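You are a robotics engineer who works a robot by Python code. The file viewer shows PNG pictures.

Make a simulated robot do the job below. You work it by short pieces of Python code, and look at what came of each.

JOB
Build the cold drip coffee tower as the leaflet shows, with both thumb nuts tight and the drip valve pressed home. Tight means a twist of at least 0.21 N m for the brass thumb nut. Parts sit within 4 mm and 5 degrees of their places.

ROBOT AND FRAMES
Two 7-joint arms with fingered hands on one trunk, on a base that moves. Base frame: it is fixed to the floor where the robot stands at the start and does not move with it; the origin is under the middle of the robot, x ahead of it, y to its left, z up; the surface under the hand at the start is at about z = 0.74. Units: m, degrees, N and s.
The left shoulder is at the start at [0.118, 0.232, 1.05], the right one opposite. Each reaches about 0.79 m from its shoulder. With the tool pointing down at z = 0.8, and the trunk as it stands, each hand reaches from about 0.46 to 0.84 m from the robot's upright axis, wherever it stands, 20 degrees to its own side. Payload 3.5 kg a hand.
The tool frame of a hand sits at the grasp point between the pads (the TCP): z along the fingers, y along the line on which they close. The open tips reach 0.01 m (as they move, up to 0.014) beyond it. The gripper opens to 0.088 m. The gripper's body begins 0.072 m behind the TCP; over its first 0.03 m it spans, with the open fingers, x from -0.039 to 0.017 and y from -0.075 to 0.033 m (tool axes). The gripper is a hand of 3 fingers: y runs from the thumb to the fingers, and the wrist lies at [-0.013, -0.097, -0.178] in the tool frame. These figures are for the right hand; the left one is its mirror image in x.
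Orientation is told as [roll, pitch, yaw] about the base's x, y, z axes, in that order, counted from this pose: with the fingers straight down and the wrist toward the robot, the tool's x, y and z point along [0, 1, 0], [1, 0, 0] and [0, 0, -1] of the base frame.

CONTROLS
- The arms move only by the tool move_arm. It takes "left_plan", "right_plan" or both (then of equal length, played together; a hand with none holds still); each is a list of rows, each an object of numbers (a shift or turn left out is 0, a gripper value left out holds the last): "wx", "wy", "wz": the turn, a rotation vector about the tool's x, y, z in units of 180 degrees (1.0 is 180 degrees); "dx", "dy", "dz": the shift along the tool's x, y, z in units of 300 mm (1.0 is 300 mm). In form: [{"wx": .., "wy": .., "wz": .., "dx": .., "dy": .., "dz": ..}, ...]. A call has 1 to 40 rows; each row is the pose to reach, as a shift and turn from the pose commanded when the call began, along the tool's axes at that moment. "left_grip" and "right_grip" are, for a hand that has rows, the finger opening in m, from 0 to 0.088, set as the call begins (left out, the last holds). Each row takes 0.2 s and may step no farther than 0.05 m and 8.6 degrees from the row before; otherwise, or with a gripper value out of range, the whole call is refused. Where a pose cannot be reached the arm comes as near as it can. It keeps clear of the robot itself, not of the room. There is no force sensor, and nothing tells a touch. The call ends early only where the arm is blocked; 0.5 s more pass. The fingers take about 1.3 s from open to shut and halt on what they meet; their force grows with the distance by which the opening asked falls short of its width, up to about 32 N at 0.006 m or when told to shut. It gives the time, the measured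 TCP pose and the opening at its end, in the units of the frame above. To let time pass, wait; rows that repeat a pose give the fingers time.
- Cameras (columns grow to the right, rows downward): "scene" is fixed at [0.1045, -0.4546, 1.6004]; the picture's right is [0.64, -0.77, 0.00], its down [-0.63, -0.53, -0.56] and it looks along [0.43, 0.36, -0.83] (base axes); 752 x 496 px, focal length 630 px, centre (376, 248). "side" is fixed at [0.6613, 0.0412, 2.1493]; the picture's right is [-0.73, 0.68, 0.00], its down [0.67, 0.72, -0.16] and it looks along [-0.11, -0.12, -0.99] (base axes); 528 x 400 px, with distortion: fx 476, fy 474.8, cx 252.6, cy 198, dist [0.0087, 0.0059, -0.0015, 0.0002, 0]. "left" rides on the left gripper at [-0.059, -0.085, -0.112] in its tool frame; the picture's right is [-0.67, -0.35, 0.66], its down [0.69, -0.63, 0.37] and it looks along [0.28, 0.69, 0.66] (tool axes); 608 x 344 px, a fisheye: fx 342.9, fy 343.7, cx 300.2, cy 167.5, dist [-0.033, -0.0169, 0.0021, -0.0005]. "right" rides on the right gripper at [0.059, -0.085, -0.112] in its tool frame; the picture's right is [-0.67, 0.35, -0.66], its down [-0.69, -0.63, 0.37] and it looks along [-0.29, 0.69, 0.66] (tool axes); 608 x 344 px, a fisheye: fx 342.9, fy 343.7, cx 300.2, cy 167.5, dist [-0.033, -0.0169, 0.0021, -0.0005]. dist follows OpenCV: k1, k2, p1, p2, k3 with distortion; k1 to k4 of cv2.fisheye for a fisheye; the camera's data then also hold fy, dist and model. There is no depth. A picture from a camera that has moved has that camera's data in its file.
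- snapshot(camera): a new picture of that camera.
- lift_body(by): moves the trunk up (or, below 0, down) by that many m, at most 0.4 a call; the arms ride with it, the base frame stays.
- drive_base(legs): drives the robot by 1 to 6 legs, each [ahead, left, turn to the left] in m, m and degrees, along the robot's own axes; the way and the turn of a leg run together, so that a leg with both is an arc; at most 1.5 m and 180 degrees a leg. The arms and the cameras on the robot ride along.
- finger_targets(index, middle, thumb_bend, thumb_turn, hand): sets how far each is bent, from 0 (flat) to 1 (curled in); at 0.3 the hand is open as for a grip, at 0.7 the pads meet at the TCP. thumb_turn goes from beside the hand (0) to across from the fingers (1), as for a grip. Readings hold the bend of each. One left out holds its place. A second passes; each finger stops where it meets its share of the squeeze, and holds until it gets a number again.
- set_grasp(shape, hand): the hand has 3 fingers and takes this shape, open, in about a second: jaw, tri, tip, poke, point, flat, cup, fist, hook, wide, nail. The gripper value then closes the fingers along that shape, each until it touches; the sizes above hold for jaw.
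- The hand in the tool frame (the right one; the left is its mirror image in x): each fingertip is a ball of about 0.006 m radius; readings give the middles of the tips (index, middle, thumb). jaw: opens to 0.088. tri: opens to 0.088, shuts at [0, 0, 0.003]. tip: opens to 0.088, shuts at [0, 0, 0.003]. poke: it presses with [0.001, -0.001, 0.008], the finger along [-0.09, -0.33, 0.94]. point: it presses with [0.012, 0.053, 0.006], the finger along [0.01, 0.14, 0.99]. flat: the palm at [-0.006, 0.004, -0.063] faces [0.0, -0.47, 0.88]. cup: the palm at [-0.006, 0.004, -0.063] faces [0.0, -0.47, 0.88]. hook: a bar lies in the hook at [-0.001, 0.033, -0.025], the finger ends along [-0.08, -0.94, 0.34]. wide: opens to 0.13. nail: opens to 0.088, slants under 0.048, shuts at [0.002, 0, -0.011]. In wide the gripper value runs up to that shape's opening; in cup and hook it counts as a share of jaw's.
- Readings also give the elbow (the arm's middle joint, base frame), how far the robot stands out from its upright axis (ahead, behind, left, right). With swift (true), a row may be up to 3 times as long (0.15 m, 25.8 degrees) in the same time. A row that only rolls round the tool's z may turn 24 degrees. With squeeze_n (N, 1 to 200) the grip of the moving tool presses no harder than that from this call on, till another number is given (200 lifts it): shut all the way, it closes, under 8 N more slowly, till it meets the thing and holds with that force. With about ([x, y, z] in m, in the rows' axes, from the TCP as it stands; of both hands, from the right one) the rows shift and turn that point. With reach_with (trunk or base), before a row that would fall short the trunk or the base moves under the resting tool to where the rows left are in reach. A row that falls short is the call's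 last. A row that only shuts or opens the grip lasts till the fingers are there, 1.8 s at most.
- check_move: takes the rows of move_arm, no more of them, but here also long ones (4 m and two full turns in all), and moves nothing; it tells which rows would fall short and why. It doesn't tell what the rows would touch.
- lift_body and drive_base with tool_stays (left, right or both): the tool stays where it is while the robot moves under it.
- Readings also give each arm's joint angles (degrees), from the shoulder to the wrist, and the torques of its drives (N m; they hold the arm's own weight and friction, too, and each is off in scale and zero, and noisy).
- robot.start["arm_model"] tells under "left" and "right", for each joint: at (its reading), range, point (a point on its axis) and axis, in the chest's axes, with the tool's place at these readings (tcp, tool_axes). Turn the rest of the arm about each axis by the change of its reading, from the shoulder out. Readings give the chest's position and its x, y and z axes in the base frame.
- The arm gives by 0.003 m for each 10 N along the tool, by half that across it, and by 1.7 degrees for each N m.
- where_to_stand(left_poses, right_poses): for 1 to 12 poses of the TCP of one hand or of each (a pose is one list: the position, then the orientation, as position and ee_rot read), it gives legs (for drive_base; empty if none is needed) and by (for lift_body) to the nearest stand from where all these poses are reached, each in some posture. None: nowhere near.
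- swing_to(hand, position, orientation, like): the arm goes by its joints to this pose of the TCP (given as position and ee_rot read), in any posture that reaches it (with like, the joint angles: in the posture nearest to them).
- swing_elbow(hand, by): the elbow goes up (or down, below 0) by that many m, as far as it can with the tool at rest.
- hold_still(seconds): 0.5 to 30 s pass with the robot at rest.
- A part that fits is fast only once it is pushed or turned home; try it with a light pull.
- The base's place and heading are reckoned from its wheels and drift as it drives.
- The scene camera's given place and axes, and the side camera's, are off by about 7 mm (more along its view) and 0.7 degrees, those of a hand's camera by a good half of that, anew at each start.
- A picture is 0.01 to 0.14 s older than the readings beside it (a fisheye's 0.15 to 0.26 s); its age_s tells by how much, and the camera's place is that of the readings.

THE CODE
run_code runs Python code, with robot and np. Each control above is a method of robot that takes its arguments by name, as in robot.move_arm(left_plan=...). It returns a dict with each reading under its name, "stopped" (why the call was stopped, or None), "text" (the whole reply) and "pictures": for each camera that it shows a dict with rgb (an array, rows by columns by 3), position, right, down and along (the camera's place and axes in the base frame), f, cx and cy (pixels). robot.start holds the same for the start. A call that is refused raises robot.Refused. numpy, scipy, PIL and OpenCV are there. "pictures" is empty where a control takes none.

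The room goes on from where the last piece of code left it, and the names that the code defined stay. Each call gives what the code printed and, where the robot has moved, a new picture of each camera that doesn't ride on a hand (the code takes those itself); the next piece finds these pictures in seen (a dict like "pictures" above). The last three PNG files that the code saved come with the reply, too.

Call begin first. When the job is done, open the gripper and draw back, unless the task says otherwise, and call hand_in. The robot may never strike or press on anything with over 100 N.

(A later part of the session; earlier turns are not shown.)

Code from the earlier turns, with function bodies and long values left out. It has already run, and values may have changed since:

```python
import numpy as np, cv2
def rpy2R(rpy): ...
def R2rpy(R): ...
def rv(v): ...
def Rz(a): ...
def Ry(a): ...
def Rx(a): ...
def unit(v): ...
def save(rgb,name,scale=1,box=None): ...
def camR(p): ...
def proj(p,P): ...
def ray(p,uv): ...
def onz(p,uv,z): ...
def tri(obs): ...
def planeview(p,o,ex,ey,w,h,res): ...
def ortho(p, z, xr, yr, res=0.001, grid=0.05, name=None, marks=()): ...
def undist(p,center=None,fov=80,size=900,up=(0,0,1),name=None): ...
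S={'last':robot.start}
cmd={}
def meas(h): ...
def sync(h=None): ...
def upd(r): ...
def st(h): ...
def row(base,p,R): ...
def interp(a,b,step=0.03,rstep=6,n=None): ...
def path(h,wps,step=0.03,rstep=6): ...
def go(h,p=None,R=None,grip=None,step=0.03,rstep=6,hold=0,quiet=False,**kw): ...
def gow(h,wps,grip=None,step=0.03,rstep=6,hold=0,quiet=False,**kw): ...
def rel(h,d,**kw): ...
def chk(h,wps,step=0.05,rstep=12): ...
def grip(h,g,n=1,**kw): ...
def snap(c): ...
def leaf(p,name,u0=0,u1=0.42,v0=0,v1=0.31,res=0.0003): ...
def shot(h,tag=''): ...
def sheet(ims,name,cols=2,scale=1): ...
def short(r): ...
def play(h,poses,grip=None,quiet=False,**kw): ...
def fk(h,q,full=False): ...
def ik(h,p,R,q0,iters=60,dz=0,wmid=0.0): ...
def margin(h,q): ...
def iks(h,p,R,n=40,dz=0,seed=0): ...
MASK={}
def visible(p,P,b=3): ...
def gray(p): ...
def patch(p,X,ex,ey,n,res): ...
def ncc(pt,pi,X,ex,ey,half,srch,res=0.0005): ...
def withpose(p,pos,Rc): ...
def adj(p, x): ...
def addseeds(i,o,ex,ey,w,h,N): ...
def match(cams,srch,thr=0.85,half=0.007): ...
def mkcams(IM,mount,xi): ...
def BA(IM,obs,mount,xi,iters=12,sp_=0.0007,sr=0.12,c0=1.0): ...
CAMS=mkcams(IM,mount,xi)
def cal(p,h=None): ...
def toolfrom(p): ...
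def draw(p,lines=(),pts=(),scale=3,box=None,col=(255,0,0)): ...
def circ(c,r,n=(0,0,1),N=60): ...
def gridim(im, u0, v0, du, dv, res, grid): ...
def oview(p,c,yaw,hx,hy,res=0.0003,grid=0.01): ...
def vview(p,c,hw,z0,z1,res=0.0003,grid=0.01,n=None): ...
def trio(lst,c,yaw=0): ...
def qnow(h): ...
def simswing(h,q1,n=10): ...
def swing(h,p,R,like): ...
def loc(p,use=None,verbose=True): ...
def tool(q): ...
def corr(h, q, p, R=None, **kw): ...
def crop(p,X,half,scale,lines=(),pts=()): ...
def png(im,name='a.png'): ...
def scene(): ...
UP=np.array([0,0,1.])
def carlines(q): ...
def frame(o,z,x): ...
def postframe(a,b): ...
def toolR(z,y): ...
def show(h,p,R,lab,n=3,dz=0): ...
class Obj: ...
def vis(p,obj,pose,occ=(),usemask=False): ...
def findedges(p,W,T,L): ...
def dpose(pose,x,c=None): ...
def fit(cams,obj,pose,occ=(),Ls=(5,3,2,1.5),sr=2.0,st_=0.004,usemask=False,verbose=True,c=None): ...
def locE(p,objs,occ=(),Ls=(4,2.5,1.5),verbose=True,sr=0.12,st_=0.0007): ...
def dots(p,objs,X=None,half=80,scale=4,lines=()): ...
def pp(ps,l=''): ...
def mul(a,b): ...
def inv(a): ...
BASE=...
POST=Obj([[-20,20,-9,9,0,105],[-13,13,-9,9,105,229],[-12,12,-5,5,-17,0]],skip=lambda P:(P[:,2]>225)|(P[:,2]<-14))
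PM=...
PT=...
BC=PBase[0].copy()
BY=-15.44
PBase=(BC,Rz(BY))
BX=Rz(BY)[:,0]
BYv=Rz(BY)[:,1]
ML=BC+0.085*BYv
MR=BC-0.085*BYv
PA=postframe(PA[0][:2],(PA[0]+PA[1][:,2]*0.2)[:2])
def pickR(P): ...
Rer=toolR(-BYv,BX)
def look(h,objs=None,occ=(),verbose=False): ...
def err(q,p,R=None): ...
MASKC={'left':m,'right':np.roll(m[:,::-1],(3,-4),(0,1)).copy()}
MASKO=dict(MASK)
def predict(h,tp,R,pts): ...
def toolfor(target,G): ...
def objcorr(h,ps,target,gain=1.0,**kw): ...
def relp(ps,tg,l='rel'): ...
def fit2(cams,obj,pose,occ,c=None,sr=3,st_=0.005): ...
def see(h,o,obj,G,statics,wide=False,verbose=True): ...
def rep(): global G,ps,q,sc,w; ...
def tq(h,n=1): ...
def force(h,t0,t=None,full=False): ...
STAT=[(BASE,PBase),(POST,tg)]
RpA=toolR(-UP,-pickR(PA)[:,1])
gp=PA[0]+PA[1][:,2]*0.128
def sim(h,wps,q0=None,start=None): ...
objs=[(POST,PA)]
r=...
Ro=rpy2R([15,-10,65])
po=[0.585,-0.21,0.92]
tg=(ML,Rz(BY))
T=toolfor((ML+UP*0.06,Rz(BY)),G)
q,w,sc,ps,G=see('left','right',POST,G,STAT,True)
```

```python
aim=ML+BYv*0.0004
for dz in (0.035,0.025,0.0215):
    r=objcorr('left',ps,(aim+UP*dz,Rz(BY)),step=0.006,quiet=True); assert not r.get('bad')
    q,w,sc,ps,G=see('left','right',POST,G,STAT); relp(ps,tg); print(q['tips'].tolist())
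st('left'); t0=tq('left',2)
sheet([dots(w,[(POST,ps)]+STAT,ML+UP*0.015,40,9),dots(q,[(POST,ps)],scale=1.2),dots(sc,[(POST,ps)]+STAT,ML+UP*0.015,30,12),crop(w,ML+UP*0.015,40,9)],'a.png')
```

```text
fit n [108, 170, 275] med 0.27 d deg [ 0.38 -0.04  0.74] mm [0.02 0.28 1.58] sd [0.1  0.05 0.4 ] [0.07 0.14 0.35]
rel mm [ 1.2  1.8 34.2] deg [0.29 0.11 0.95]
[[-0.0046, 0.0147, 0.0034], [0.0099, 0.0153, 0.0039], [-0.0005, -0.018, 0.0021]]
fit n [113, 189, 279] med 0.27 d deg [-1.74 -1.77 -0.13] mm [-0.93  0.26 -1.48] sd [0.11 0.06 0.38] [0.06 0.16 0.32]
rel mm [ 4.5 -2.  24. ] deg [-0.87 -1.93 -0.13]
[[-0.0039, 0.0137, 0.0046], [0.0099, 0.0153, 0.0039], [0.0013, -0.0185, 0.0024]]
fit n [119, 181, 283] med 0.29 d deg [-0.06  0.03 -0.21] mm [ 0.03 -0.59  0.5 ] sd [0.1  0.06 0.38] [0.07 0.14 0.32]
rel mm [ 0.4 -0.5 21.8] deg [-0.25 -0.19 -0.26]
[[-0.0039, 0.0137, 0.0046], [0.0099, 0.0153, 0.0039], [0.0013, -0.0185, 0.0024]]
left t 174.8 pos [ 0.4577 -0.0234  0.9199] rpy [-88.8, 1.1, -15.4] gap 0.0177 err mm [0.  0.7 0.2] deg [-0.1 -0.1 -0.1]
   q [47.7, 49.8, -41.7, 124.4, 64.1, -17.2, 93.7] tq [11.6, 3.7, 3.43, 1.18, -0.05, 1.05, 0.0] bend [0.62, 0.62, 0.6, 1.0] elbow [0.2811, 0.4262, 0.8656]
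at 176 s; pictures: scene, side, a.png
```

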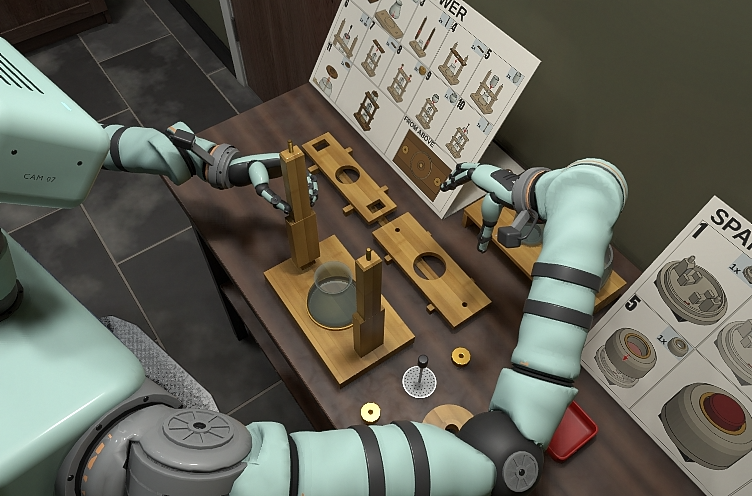

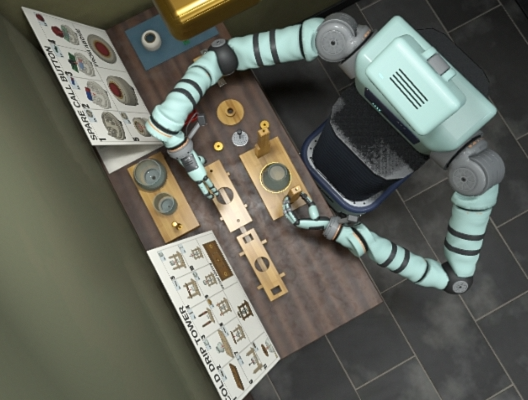

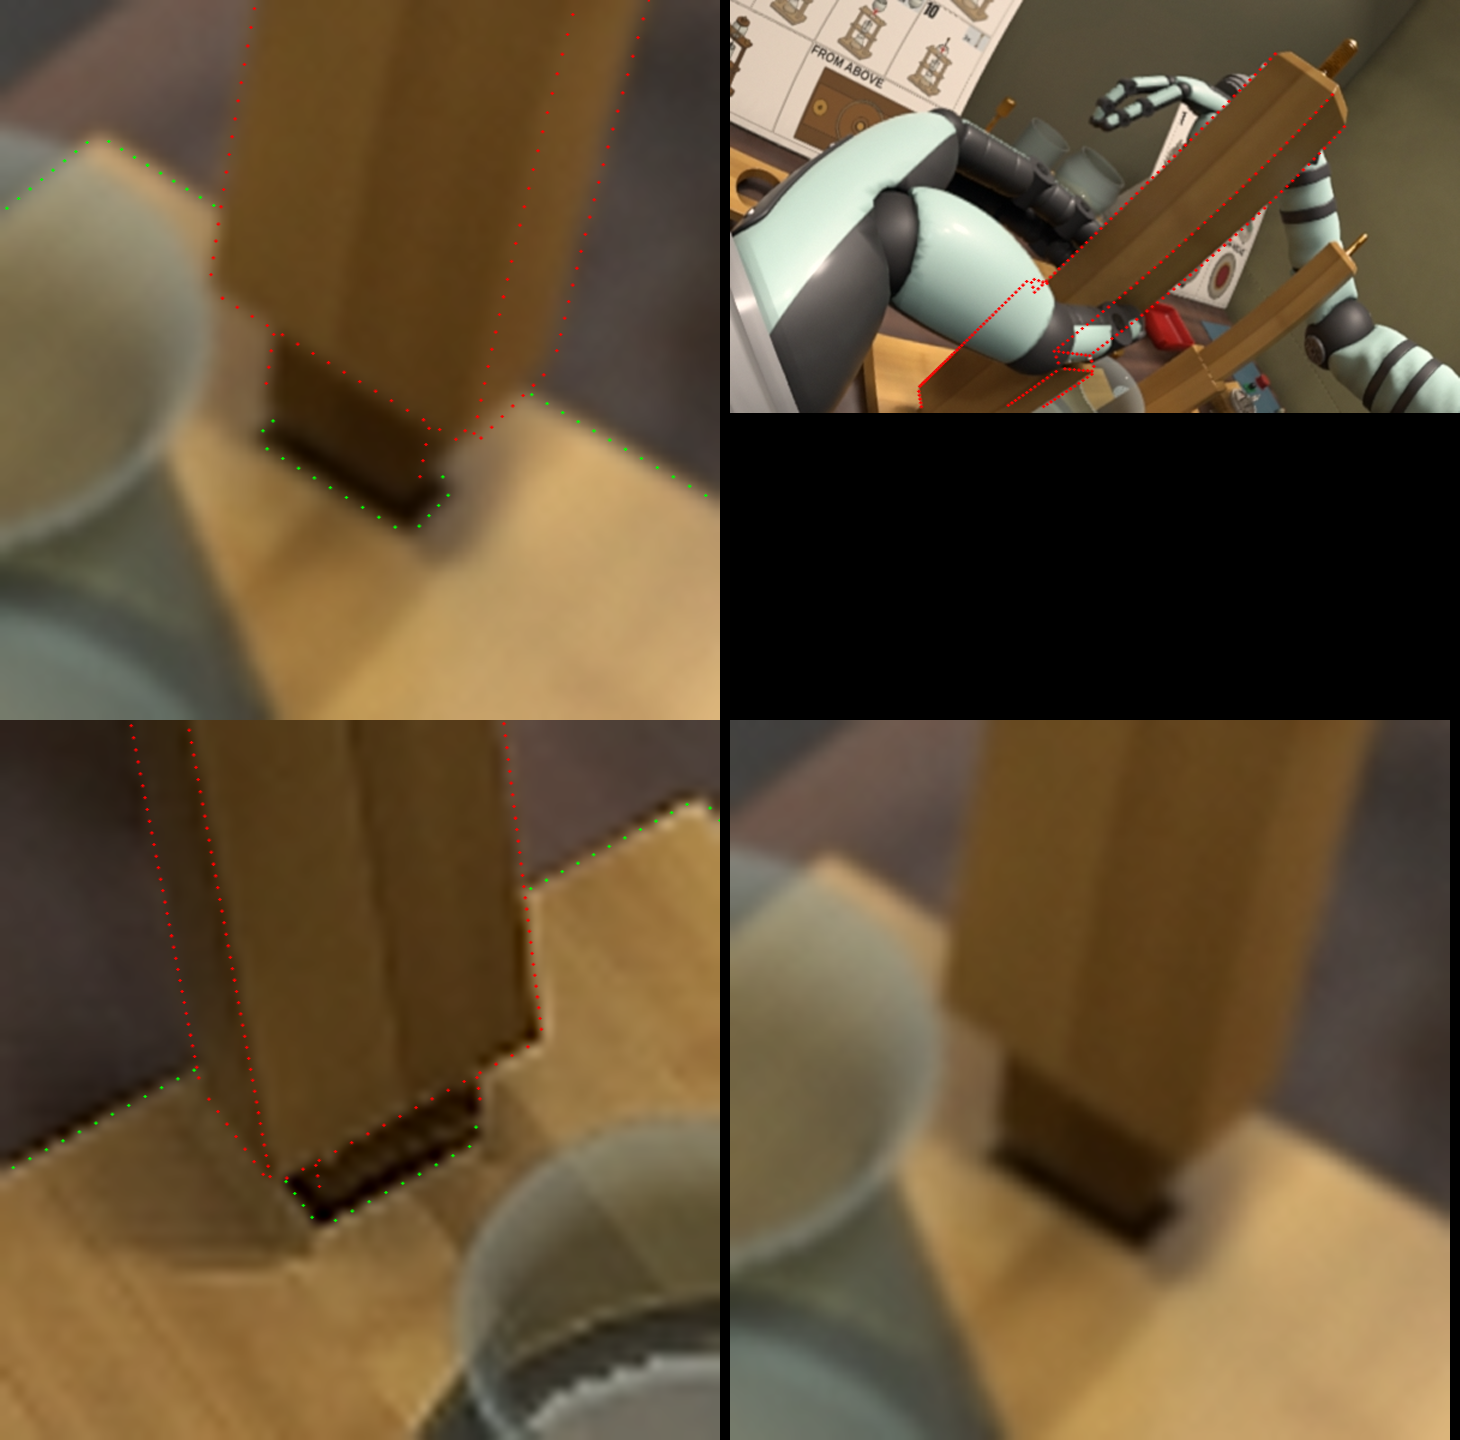

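```python
objcorr('left',ps,(aim-BYv*0.0003+UP*0.014,Rz(BY)),step=0.002,quiet=True); rep(); F=force('left',t0); print(F)
for i in range(5):
    if F[2]>4: break
    d=min(0.005,max(0.002,ps[0][2]-ML[2]+0.001))
    rel('left',[0,0,-d],step=0.002,quiet=True); rep(); F=force('left',t0); print(F)
sheet([dots(w,[(POST,ps)]+STAT,ML+UP*0.015,40,9),crop(sc,ML+UP*0.015,30,12)],'a.png')
```

```text
rel mm [-3.3 -2.1 18. ] deg [-1.38  1.01  0.28]
  G [128.8  -1.9   9.6] true-cmd [-0.   1.8  2.5] [8.42, 4.29, 1.83, 0.29, -0.36, -0.52, -0.31] [[-0.0056, 0.0142, 0.0039], [0.0087, 0.0151, 0.004], [-0.0002, -0.0187, 0.0028]]
[ 0.9 -1.5  6.7]
at 178 s; pictures: scene, side, a.png
```

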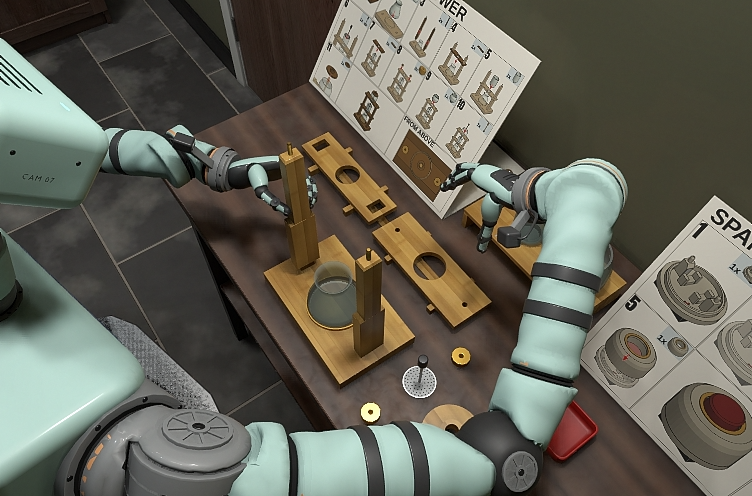

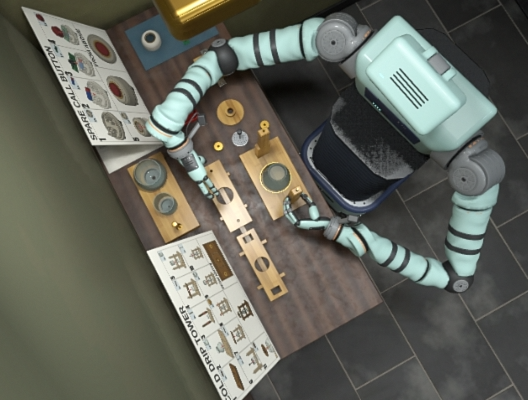

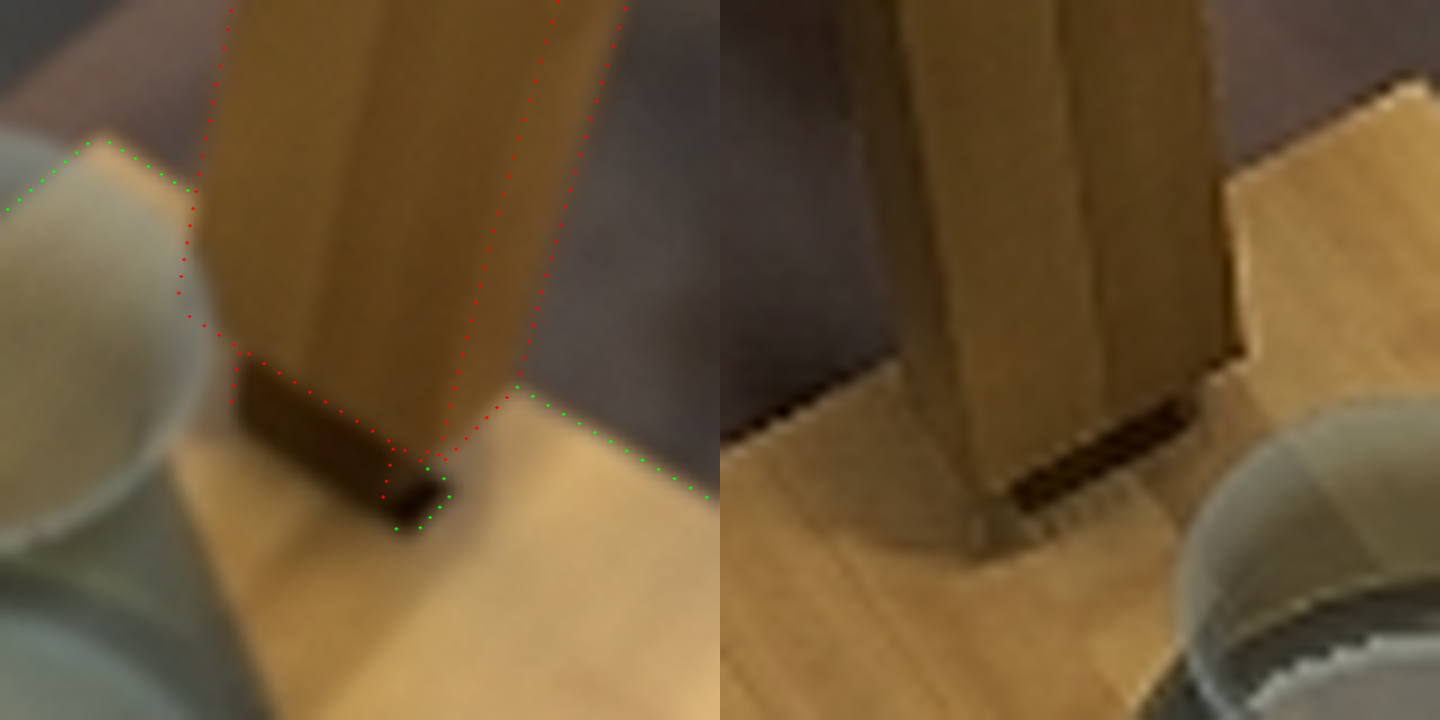

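```python
rel('left',[0,0,0.0065],step=0.002,quiet=True,squeeze_n=12,hold=4); rep(); print(force('left',t0))
for i in range(4):
    objcorr('left',ps,(aim+UP*0.0205,Rz(BY)),step=0.003,quiet=True); rep(); print(force('left',t0))
    r_=mul(inv((aim,Rz(BY))),ps); tip=r_[0]-r_[1][:,2]*0.018
    if np.abs(tip[:2]).max()<0.0006: break
print(tip*1000)
```

```text
rel mm [-2.4  7.2 19.6] deg [ 2.39  0.73 -0.07]
  G [131.9  -0.2   2.1] true-cmd [0.1 3.2 0.6] [10.88, 3.16, 3.71, 1.61, -0.01, 1.03, 0.02] [[-0.0056, 0.0142, 0.0039], [0.0094, 0.0147, 0.0025], [0.0013, -0.0191, 0.0019]]
[ 0.4 -0.6  0. ]
rel mm [-0.7 -2.4 21.6] deg [-1.76  0.31  0.06]
  G [129.9  -0.9   5. ] true-cmd [-0.2  3.5 -0.6] [11.31, 3.21, 3.26, 1.46, -0.13, 0.99, 0.01] [[-0.0056, 0.0142, 0.0039], [0.0094, 0.0147, 0.0025], [0.0, -0.0186, 0.0022]]
[-0.3  0.8  0.4]
rel mm [ 0.5 -0.3 21.1] deg [-0.25 -0.11 -0.27]
  G [130.4  -1.3   5.9] true-cmd [0.6 3.9 0.6] [11.03, 3.61, 3.75, 1.7, -0.06, 1.0, 0.05] [[-0.0056, 0.0142, 0.0039], [0.0094, 0.0147, 0.0025], [0.0, -0.0186, 0.0022]]
[ 0.7 -1.7  0. ]
rel mm [-0.5  0.1 20.1] deg [ 0.23  0.1  -0.25]
  G [130.3  -2.    5.1] true-cmd [0.3 2.3 0.2] [11.24, 3.13, 3.97, 1.19, -0.11, 1.03, 0.03] [[-0.0056, 0.0142, 0.0039], [0.0094, 0.0147, 0.0025], [0.0, -0.0186, 0.0022]]
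[-1.3  0.6 -0.1]
[-0.5782 -0.2469  2.1378]
at 185 s; pictures: scene, side
```

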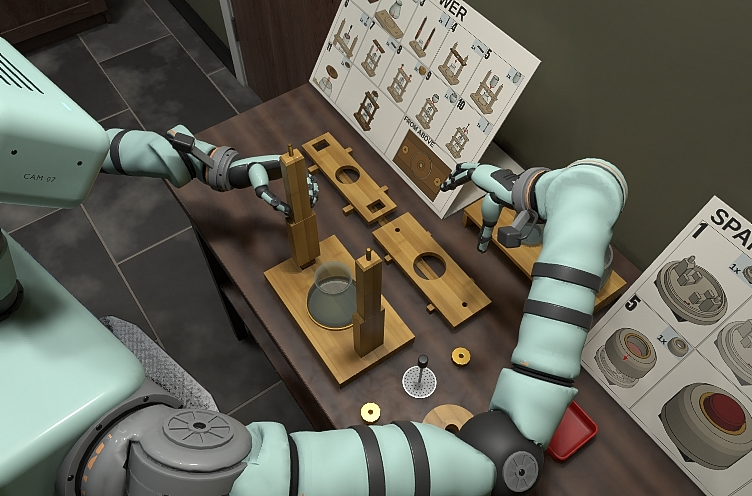

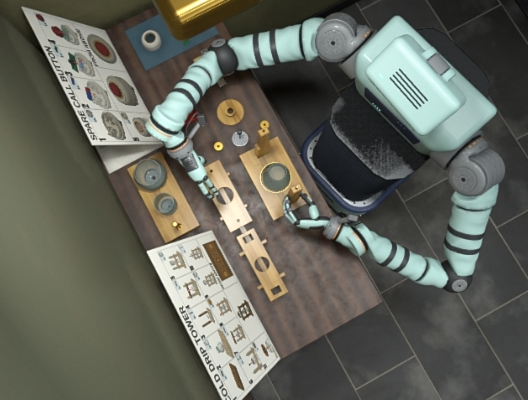

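```python
rel('left',BX*0.0003+[0,0,-0.006],step=0.002,quiet=True); rep(); F=force('left',t0); print(F)
for i in range(6):
    if F[2]>4: break
    d=min(0.005,max(0.002,ps[0][2]-ML[2]+0.001))
    rel('left',[0,0,-d],step=0.002,quiet=True); rep(); F=force('left',t0); print(F)
sheet([dots(w,[(POST,ps)]+STAT,ML+UP*0.015,40,9),crop(sc,ML+UP*0.015,30,12)],'a.png')
```

```text
rel mm [-0.3  0.2 14.2] deg [ 1.51 -0.05 -0.44]
  G [130.9  -0.6   3.3] true-cmd [-1.5  1.   0.8] [10.86, 3.09, 3.54, 1.84, 0.0, 0.96, -0.04] [[-0.0056, 0.0142, 0.0039], [0.0094, 0.0147, 0.0025], [0.0, -0.0186, 0.0022]]
[ 1.1 -0.6  0.2]
rel mm [ 0.1 -0.   9.5] deg [ 0.98 -0.25 -0.5 ]
  G [131.2  -1.5   3.6] true-cmd [-0.2  0.9  1.4] [11.28, 3.17, 3.87, 1.57, -0.03, 0.91, -0.03] [[-0.0056, 0.0142, 0.0039], [0.0094, 0.0147, 0.0025], [0.0001, -0.0198, 0.0024]]
[-0.1  0.   0. ]
rel mm [0.1 0.3 4.5] deg [ 0.91 -0.16 -0.74]
  G [131.   -1.3   4.3] true-cmd [-0.1  1.9  1.2] [10.81, 3.44, 3.84, 1.61, 0.0, 1.02, 0.03] [[-0.0056, 0.0142, 0.0039], [0.0091, 0.0153, 0.0043], [0.0001, -0.0198, 0.0024]]
[ 0.6 -1.7 -0. ]
rel mm [ 0.  -0.1  0.8] deg [ 1.   -0.16 -0.4 ]
  G [129.8  -0.8   4.6] true-cmd [-0.7  2.   1.3] [11.05, 3.43, 3.55, 1.66, -0.15, 0.82, -0.13] [[-0.0056, 0.0142, 0.0039], [0.0091, 0.0153, 0.0043], [0.0001, -0.0198, 0.0024]]
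[ 0.7 -0.7  0.6]
rel mm [-0.   0.1  0.5] deg [ 0.81  0.01 -0.59]
  G [129.1  -1.6   4.4] true-cmd [0.  1.9 2.3] [9.24, 3.87, 2.14, 0.81, -0.25, -0.08, -0.2] [[-0.0056, 0.0142, 0.0039], [0.0091, 0.0153, 0.0043], [0.0001, -0.0198, 0.0024]]
[ 1.1 -0.6  4.8]
at 194 s; pictures: scene, side, a.png
```

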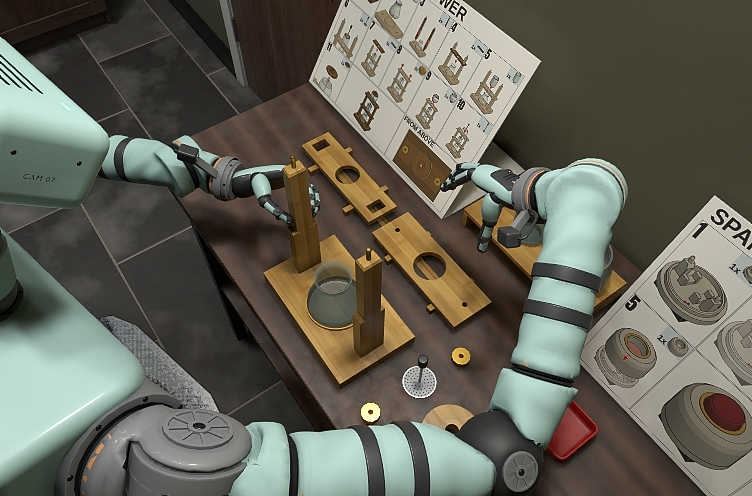

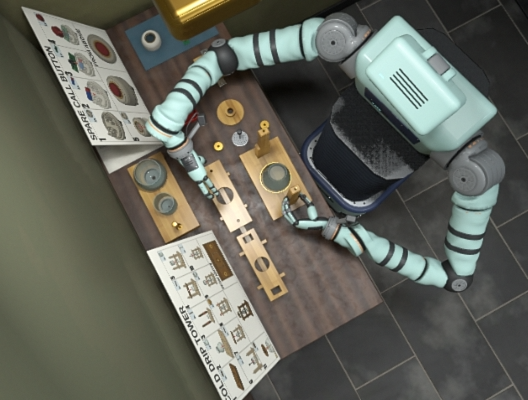

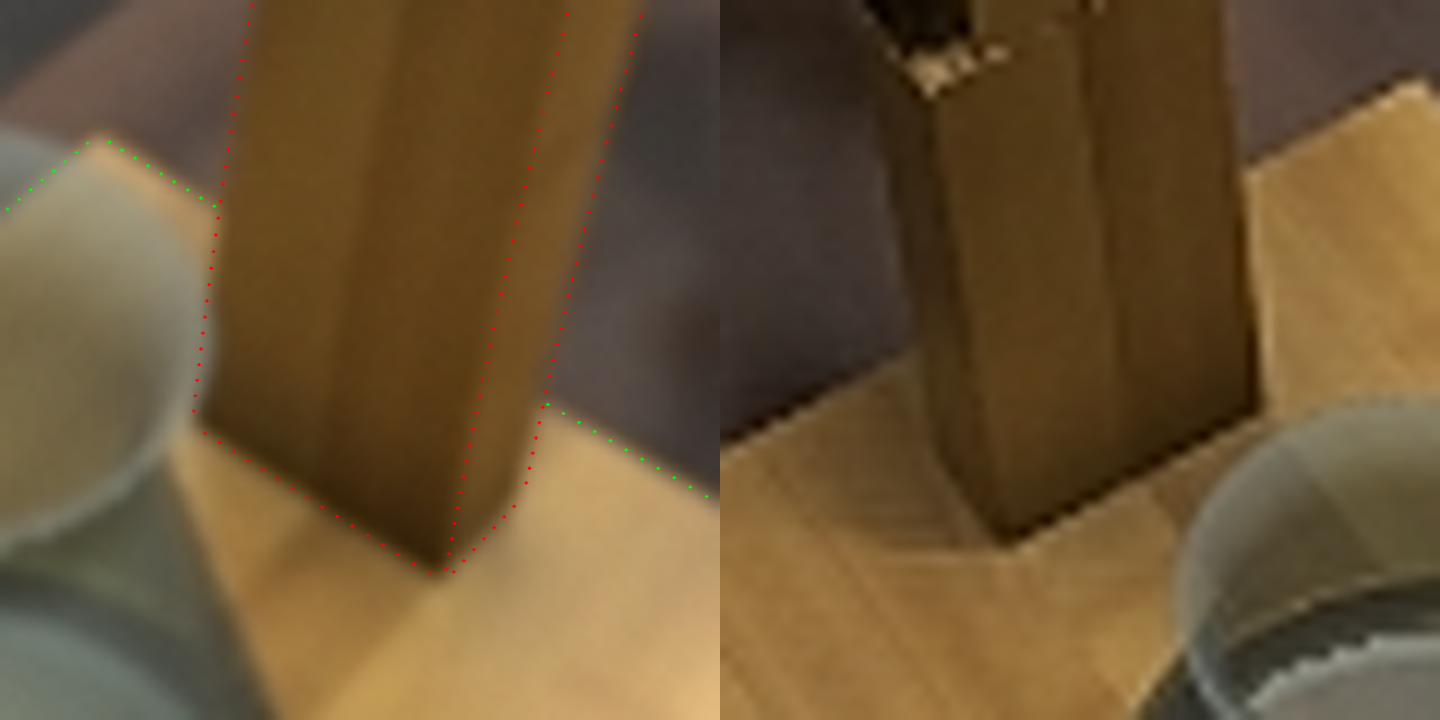

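```python
rel('left',BYv*0.0015+[0,0,-0.001],quiet=True); rep(); print(force('left',t0))
rel('left',[0,0,0.0015],quiet=True)
grip('left',0.055,quiet=True)
rel('left',BYv*0.07+UP*0.03,step=0.015); MASK['left']=MASKO['left']
w=look('right',STAT,[(POST,tg)]); sc=scene(); q=look('left')
PLp=fit([w,sc,q],POST,tg,STAT,usemask=True); relp(PLp,tg)
PR=fit([w,sc,q],POST,(MR,Rz(BY)),[(POST,tg)],usemask=True); relp(PR,(MR,Rz(BY)))
relp(fit([sc],BASE,PBase,[(POST,tg),(POST,PR)],sr=0.2),PBase)
PL0=(ML,Rz(BY)); PR0=(MR,Rz(BY)); STAT=[(BASE,PBase),(POST,PL0),(POST,PR0)]
png(dots(sc,STAT,BC+UP*0.12,130,4.5)); png(dots(q,STAT,scale=2),'b.png')
```

```text
rel mm [-0.2  0.   0.4] deg [ 0.08  0.02 -0.38]
  G [128.5  -1.7   5.8] true-cmd [-0.2  2.1  2.7] [8.93, 3.34, 2.42, 0.95, -0.2, -0.21, -0.19] [[-0.0056, 0.0142, 0.0039], [0.0087, 0.0149, 0.003], [0.0007, -0.0185, 0.0033]]
[0.9 0.6 4.8]
left t 200.0 pos [0.4768 0.043  0.9271] rpy [-89.1, 0.3, -14.8] gap 0.0544 err mm [-0.1  0.7  1.8] deg [-0.2 -0.1 -0. ]
   q [67.6, 74.2, -68.3, 123.2, 62.1, 14.8, 93.7] tq [11.89, 4.65, 4.1, -0.19, -0.17, 0.7, 0.02] bend [0.45, 0.45, 0.45, 0.99] elbow [0.2889, 0.4844, 0.9961]
fit n [185, 292, 97] med 0.31 d deg [ 0.19  0.01 -0.31] mm [ 0.13  0.39 -0.34] sd [0.14 0.07 0.54] [0.18 0.33 0.3 ]
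rel mm [ 0.   0.4 -0.3] deg [ 0.18  0.06 -0.31]
fit n [51, 305, 151] med 0.24 d deg [-0.33  0.31 -0.39] mm [ 0.01 -0.23  0.93] sd [0.11 0.1  0.44] [0.17 0.18 0.4 ]
rel mm [ 0.1 -0.2  0.9] deg [-0.4   0.21 -0.39]
fit n [235] med 0.02 d deg [0.05 0.03 0.01] mm [ 0.05  0.3  -0.39] sd [0.14 0.18 0.08] [0.39 0.42 1.07]
rel mm [-0.   0.3 -0.4] deg [0.04 0.04 0.01]
at 201 s; pictures: scene, side, a.png, b.png
```

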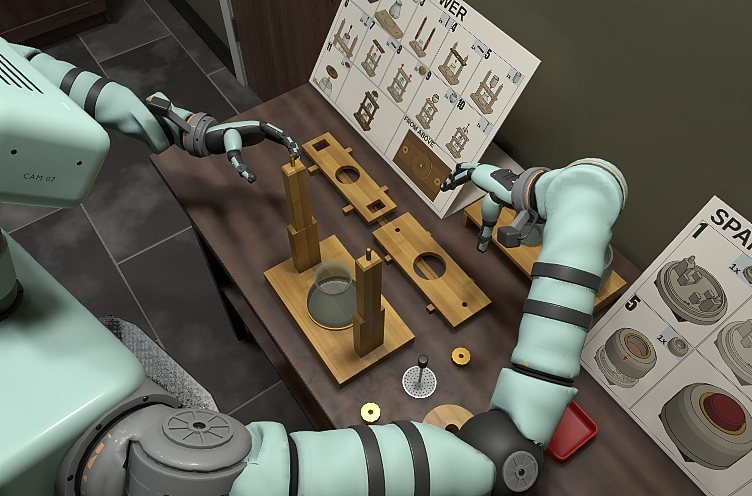

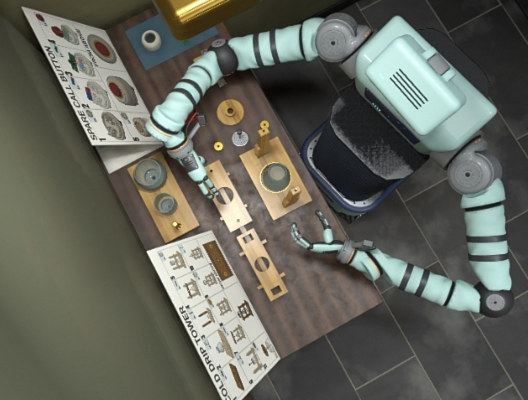

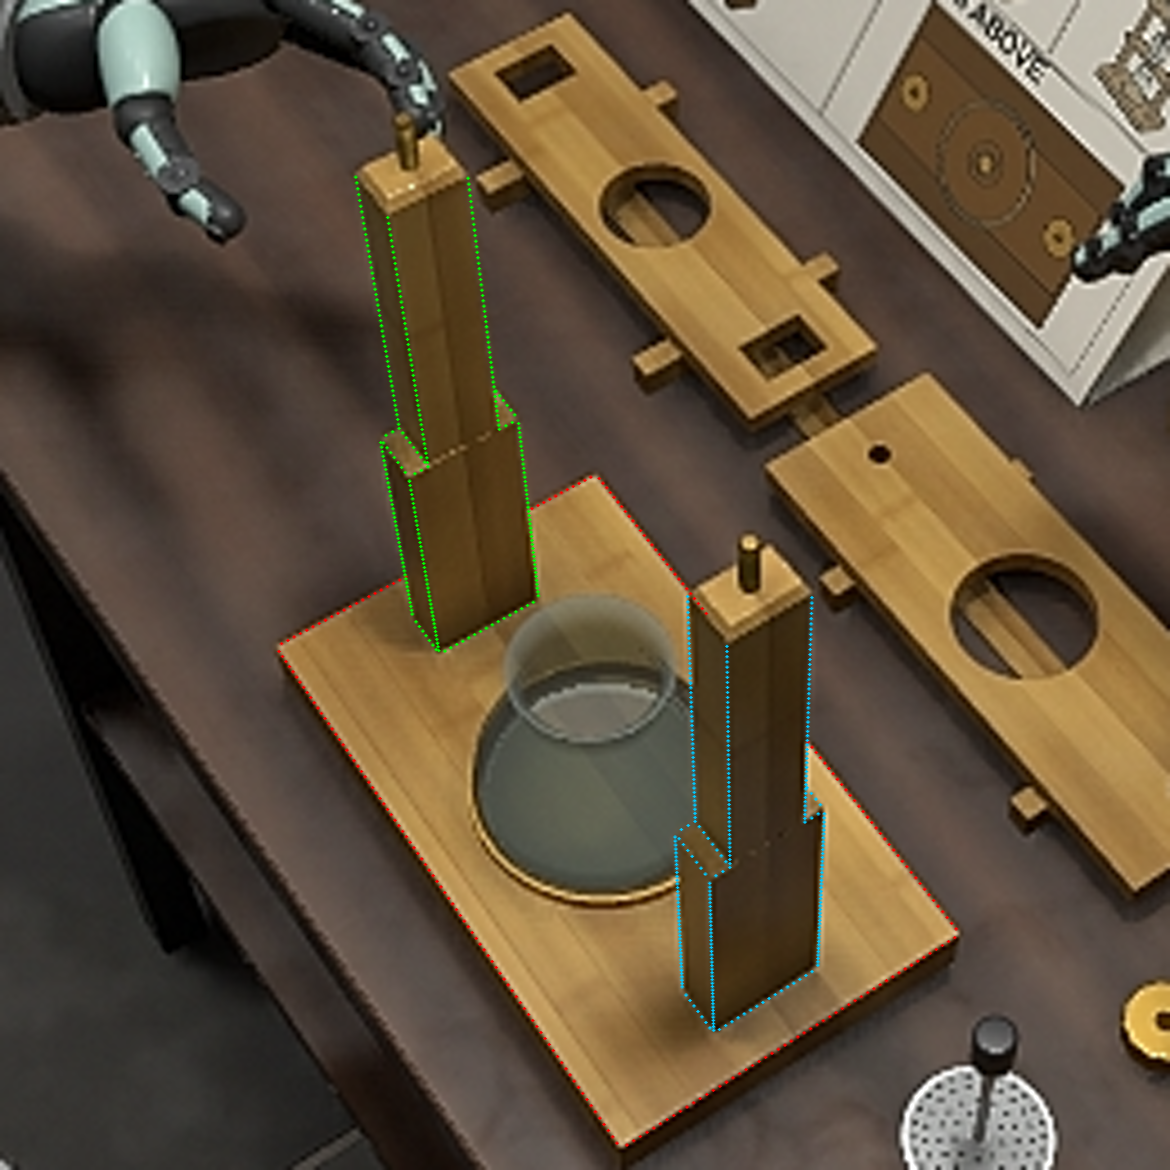

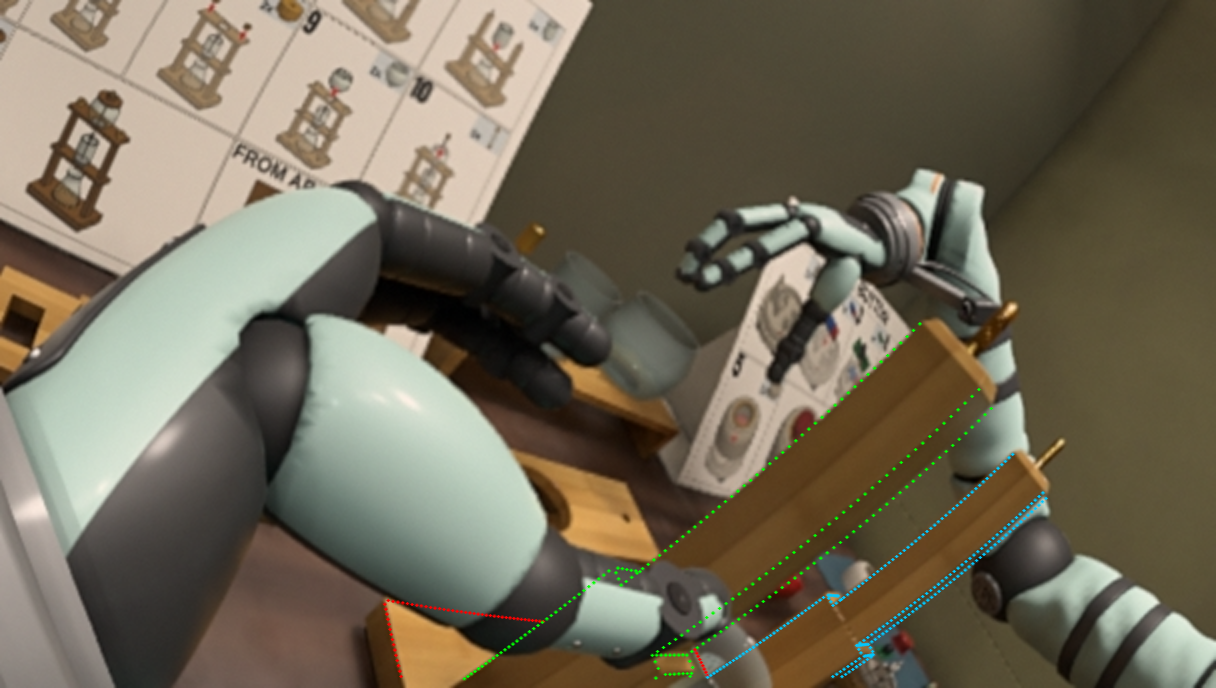

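```python
sheet([oview(CAMS[i],PM[0],-14.36,0.04,0.115,0.00033) for i in (0,1,15)]+[oview(w,PM[0],-14.36,0.04,0.115,0.00033)]+[oview(CAMS[i],PT[0],-14.22,0.045,0.115,0.00033) for i in (7,10)],'a.png')
Rs=rpy2R([0,0,-14.36])
wps=[(np.array([0.52,0.12,0.98]),Rer),(np.array([0.60,0.10,0.93]),Rs),(PM[0]+UP*0.08,Rs),(PM[0],Rs),(PM[0]+UP*0.1,Rs),(np.array([0.56,0.0,1.06]),Rs),(BC+UP*0.29,Rs),(BC+UP*0.11,Rs)]
sim('left',wps); chk('left',wps,0.05,10)
```

```text
[0.52 0.12 0.98] [ 89.  85. -87. 113.  36.  35. 123.] err 0.0 minmargin 23 elbow [0.27 0.49 1.07] wrist [0.47 0.32 0.97]
   [0.6  0.1  0.93] [ 166.   28. -147.  107.    1.    7.  172.] err 0.1681 minmargin 0 elbow [0.28 0.19 1.31] wrist [0.46 0.06 1.13]
   [0.636 0.051 0.843] [ 151.   16. -147.   93.   12.    2.  172.] err 0.1451 minmargin 0 elbow [0.34 0.14 1.24] wrist [0.5  0.02 1.04]
   [0.636 0.051 0.763] [ 132.   25. -145.   87.   67.  -19.  112.] err 0.0 minmargin 0 elbow [0.4  0.2  1.16] wrist [0.54 0.09 0.94]
   [0.636 0.051 0.863] [ 144.   30. -144.   90.  102.  -20.   78.] err 0.0 minmargin 0 elbow [0.36 0.21 1.23] wrist [0.54 0.09 1.04]
   [0.56 0.   1.06] [ 164.   40. -129.   93.  134.  -50.   67.] err 0.0 minmargin 4 elbow [0.28 0.24 1.31] wrist [0.47 0.04 1.24]
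   [ 0.432 -0.108  1.057] [ 170.   30. -113.  101.  132.  -61.   96.] err 0.0002 minmargin 0 elbow [0.25 0.18 1.33] wrist [ 0.34 -0.07  1.24]
   [ 0.432 -0.108  0.877] [ 164.   12. -125.  111.   95.  -38.  129.] err 0.0 minmargin 1 elbow [0.27 0.1  1.28] wrist [ 0.34 -0.07  1.06]
left hand would fall short: row 11, 12, 13, 14, 15, 16, 17, 18, 19, 20, 21, 22, 23, 24, 25, 26, 27, 28, 29, 30, 31, 32, 33 (row 11: joint 3, 7 at its end (1 is at the shoulder); short by 0.008 m and 10.0 degrees; another posture of the arm reaches the last pose; with reach_with the robot looks for a place from which the rows are in reach)
left fingertips at the last pose, as now bent (base frame): [[0.464, -0.12, 0.876], [0.466, -0.105, 0.876], [0.398, -0.098, 0.876]]
at 201 s; pictures: scene, side, a.png
```

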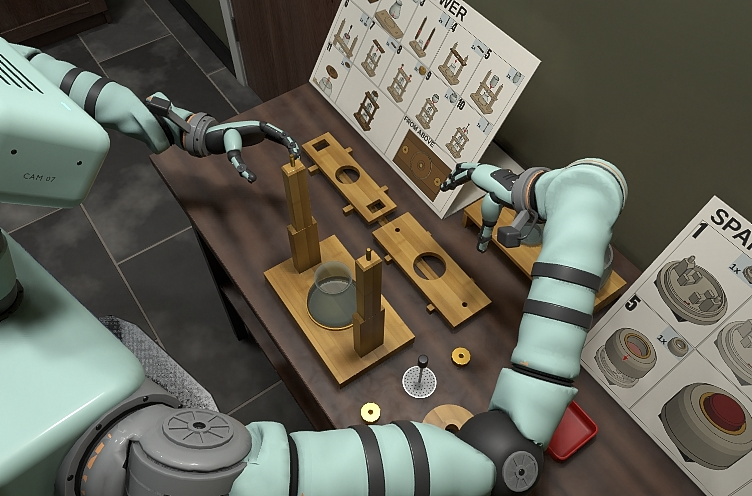

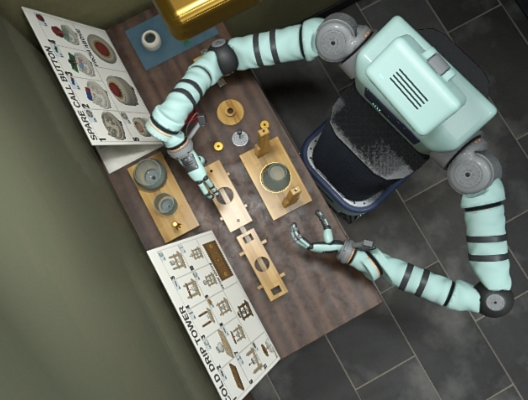

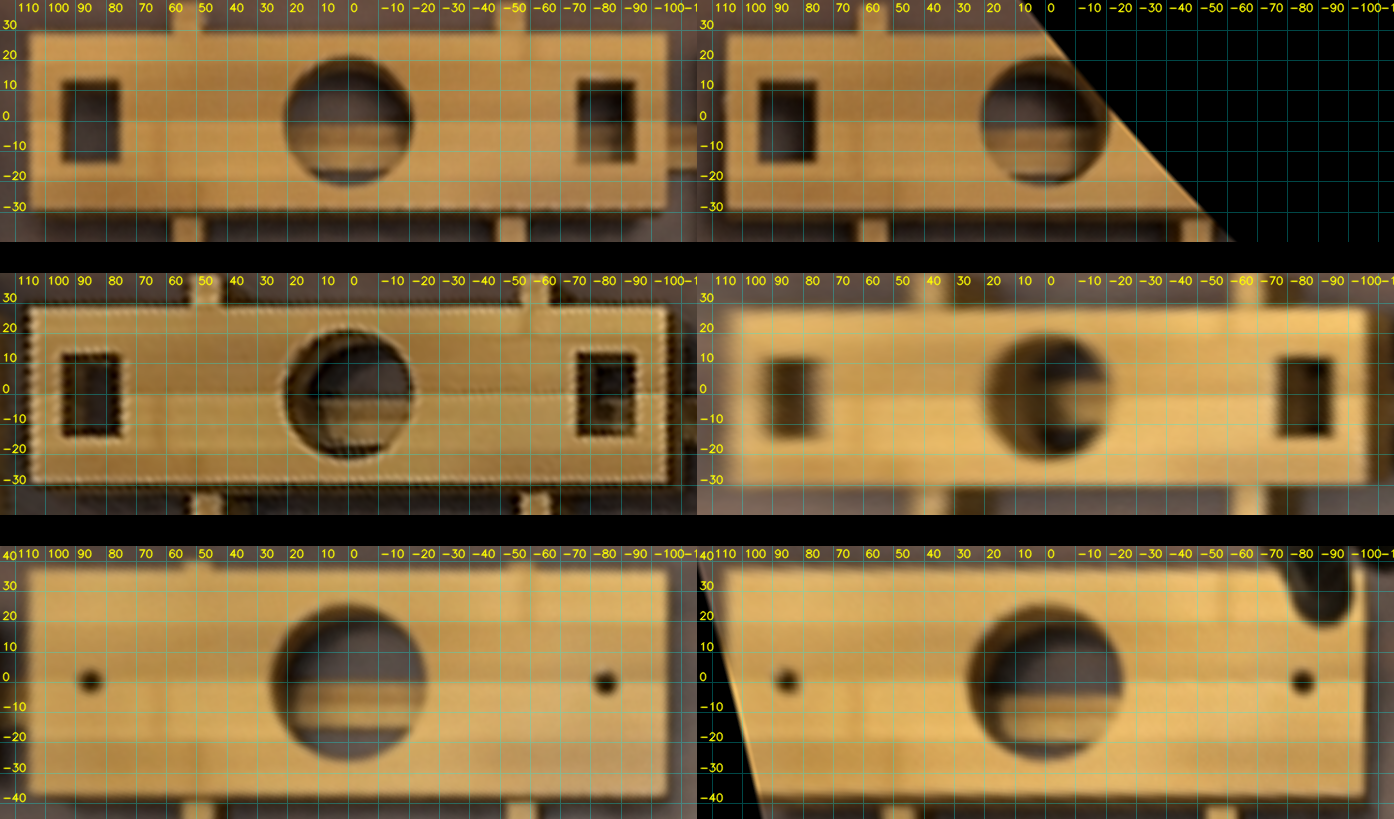

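```python
MID=Obj([[-29,29,-105,105,-10,0]],neg=[[-13.75,13.75,75.25,94.75,-10,0],[-13.75,13.75,-94.75,-75.25,-10,0]],ncyl=[[0,0,21.5,-10,0]])
TOP=Obj([[-37,37,-105,105,-10,0]],ncyl=[[0,0,26,-10,0],[0,85,3.9,-10,0],[0,-85,3.9,-10,0]])
PM=fit([CAMS[i] for i in (0,1,3,6,11,13,14,15)],MID,(PM[0],Rz(-14.36)),usemask=True); pp(PM,'mid')
PT=fit([CAMS[i] for i in (0,6,7,8,9,10,13,14,15)],TOP,(PT[0],Rz(-14.22)),usemask=True); pp(PT,'top')
PM=(PM[0],Rz(-14.36)); PT=(PT[0],Rz(-14.22))
go('left',[0.51,0.14,0.98],None)
q1,e=ik('left',[0.56,0.2,0.98],Rs,[70,50,-20,105,105,-110,75]); print(q1,e); simswing('left',q1)
```

```text
fit n [441, 320, 317, 108, 433, 231, 267, 518] med 0.16 d deg [-0.09 -0.32 -0.02] mm [-0.22  0.03  0.13] sd [0.08 0.14 0.05] [0.06 0.05 0.11]
mid [0.6353 0.051  0.7634] euler [ -0.01  -0.33 -14.38]
fit n [309, 344, 416, 297, 193, 383, 325, 344, 476] med 0.16 d deg [ 0.03 -0.28 -0.04] mm [-0.11  0.02  0.06] sd [0.09 0.1  0.05] [0.06 0.04 0.11]
top [ 0.5785 -0.1718  0.7633] euler [  0.1   -0.27 -14.26]
left t 202.3 pos [0.5082 0.1403 0.9809] rpy [-89.0, 0.4, -14.8] gap 0.0544 err mm [-1.8  0.3  0.9] deg [-0.1 -0.  -0. ]
   q [87.5, 90.8, -86.8, 116.4, 32.4, 35.8, 124.7] tq [9.75, 3.69, 4.25, -1.45, 0.27, 0.63, -0.1] bend [0.45, 0.45, 0.45, 0.99] elbow [0.2484, 0.5059, 1.0844]
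[  74.8709   60.3896  -23.1521  112.4955  105.6438 -119.6405   80.3422] 5.491683161160797e-05
    [0.502 0.142 0.985] [-89.   0. -15.] elbow [0.25 0.51 1.08] wrist [0.45 0.34 0.98]
    [0.536 0.127 0.983] [-81.  -4.  -8.] elbow [0.26 0.5  1.08] wrist [0.46 0.32 0.99]
    [0.564 0.118 0.981] [-73.  -7.  -3.] elbow [0.27 0.49 1.07] wrist [0.47 0.3  1.01]
    [0.587 0.114 0.98 ] [-64.  -9.   1.] elbow [0.28 0.49 1.06] wrist [0.48 0.28 1.03]
    [0.601 0.114 0.977] [-56. -10.   4.] elbow [0.29 0.48 1.06] wrist [0.48 0.26 1.05]
    [0.607 0.119 0.974] [-47. -10.   4.] elbow [0.3  0.47 1.05] wrist [0.48 0.25 1.07]
    [0.606 0.127 0.972] [-37. -10.   3.] elbow [0.31 0.47 1.04] wrist [0.48 0.24 1.09]
    [0.598 0.139 0.97 ] [-28.  -8.   1.] elbow [0.32 0.46 1.03] wrist [0.48 0.23 1.11]
    [0.586 0.155 0.971] [-18.  -6.  -3.] elbow [0.33 0.45 1.02] wrist [0.48 0.23 1.12]
    [0.572 0.176 0.974] [-9. -3. -8.] elbow [0.33 0.44 1.01] wrist [0.47 0.23 1.14]
    [0.56 0.2  0.98] [  0.  -0. -14.] elbow [0.34 0.44 1.  ] wrist [0.47 0.24 1.16]
at 202 s; pictures: scene, side
```

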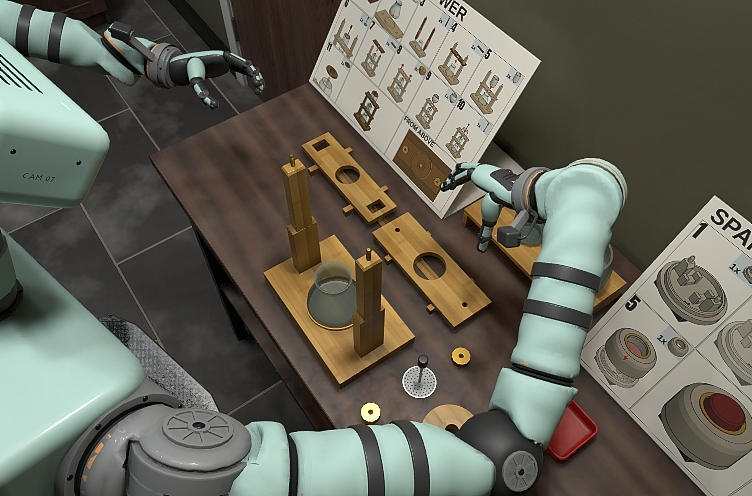

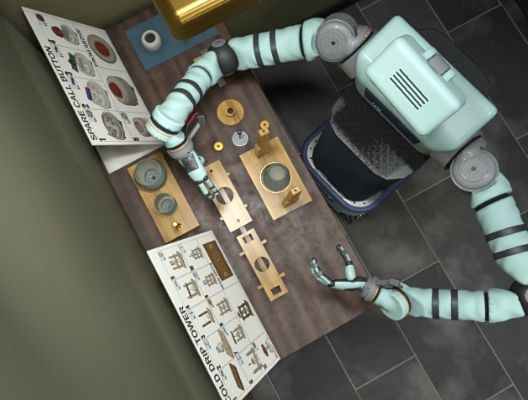

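```python
swing('left',[0.56,0.2,0.98],Rs,q1)
HL=ML+UP*0.24; HR=MR+UP*0.24
for rp,tp in [([15,-10,65],[0.56,-0.29,1.06]),([20,-20,55],[0.55,-0.30,1.06]),([20,-25,45],[0.52,-0.32,1.05]),([25,-20,65],[0.56,-0.30,1.04])]:
    predict('right',tp,rpy2R(rp),[HL,HR,ML+UP*0.11,MR+UP*0.11,BC])
wps=[(np.array([0.61,0.10,0.90]),Rs),(PM[0]+UP*0.06,Rs),(PM[0],Rs),(PM[0]+UP*0.1,Rs),(np.array([0.58,0.0,1.06]),Rs),(BC+UP*0.29,Rs),(BC+UP*0.11,Rs)]
sim('left',wps); chk('left',wps,0.05,10)
```

```text
left t 205.1 pos [0.5594 0.1999 0.9793] rpy [0.0, 0.0, -14.3] gap 0.0545 err mm [-0.6 -0.1 -0.7] deg [0.  0.  0.1]
   q [76.7, 64.3, -26.3, 113.7, 106.3, -115.2, 80.0] tq [14.05, 4.45, 3.87, -1.58, -0.44, 0.27, 0.07] bend [0.45, 0.45, 0.45, 0.99] elbow [0.3307, 0.4472, 1.0118]
[ 15. -10.  65.] cam [ 0.489 -0.374  1.166] [[162.0, 18.0], [56.0, 88.0], [132.0, 107.0], [53.0, 196.0], [89.0, 201.0]] [  81.   68.  -18.   70.  160. -125.   15.] 0.0 elbow [ 0.33 -0.45  1.04] wrist [ 0.56 -0.43  1.21]
[ 20. -20.  55.] cam [ 0.465 -0.391  1.148] [[119.0, 55.0], [35.0, 125.0], [95.0, 149.0], [36.0, 244.0], [65.0, 250.0]] [  67.   70.   -5.   78.  155. -110.   13.] 0.0 elbow [ 0.29 -0.48  1.01] wrist [ 0.53 -0.46  1.18]
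[ 20. -25.  45.] cam [ 0.415 -0.4    1.127] [[100.0, 53.0], [43.0, 119.0], [73.0, 151.0], [33.0, 249.0], [50.0, 258.0]] [ 46.  74.  12.  93. 148. -95.  12.] 0.0001 elbow [ 0.23 -0.51  0.98] wrist [ 0.46 -0.48  1.16]
[ 25. -20.  65.] cam [ 0.502 -0.409  1.129] [[161.0, 60.0], [66.0, 105.0], [138.0, 153.0], [63.0, 230.0], [100.0, 250.0]] [  74.   58.   -2.   63.  164. -136.   22.] 0.0086 elbow [ 0.34 -0.43  1.  ] wrist [ 0.58 -0.47  1.15]
   [0.61 0.1  0.9 ] [  78.   43.  -37.  101.   84. -110.   79.] err 0.0 minmargin 32 elbow [0.38 0.36 0.96] wrist [0.52 0.14 1.08]
   [0.635 0.051 0.823] [ 75.  32. -42.  90.  68. -99.  73.] err 0.0 minmargin 45 elbow [0.38 0.31 0.92] wrist [0.54 0.09 1.  ]
   [0.635 0.051 0.763] [ 70.  31. -45.  87.  60. -90.  70.] err 0.0 minmargin 54 elbow [0.37 0.31 0.89] wrist [0.54 0.09 0.94]
   [0.635 0.051 0.863] [  79.   33.  -40.   91.   74. -104.   75.] err 0.0 minmargin 53 elbow [0.39 0.31 0.94] wrist [0.54 0.09 1.04]
   [0.58 0.   1.06] [ 106.   33.  -40.   88.  105. -130.   98.] err 0.0 minmargin 34 elbow [0.42 0.26 1.08] wrist [0.49 0.04 1.24]
   [ 0.432 -0.108  1.057] [ 123.   25.  -56.  100.  121. -132.  132.] err 0.0 minmargin 32 elbow [0.4  0.2  1.15] wrist [ 0.34 -0.07  1.24]
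   [ 0.432 -0.108  0.877] [ 100.   19.  -66.  111.   94. -126.  135.] err 0.0 minmargin 33 elbow [0.42 0.2  1.01] wrist [ 0.34 -0.07  1.06]
every row is in reach
left fingertips at the last pose, as now bent (base frame): [[0.464, -0.121, 0.874], [0.467, -0.107, 0.874], [0.399, -0.1, 0.874]]
at 205 s; pictures: scene, side
```

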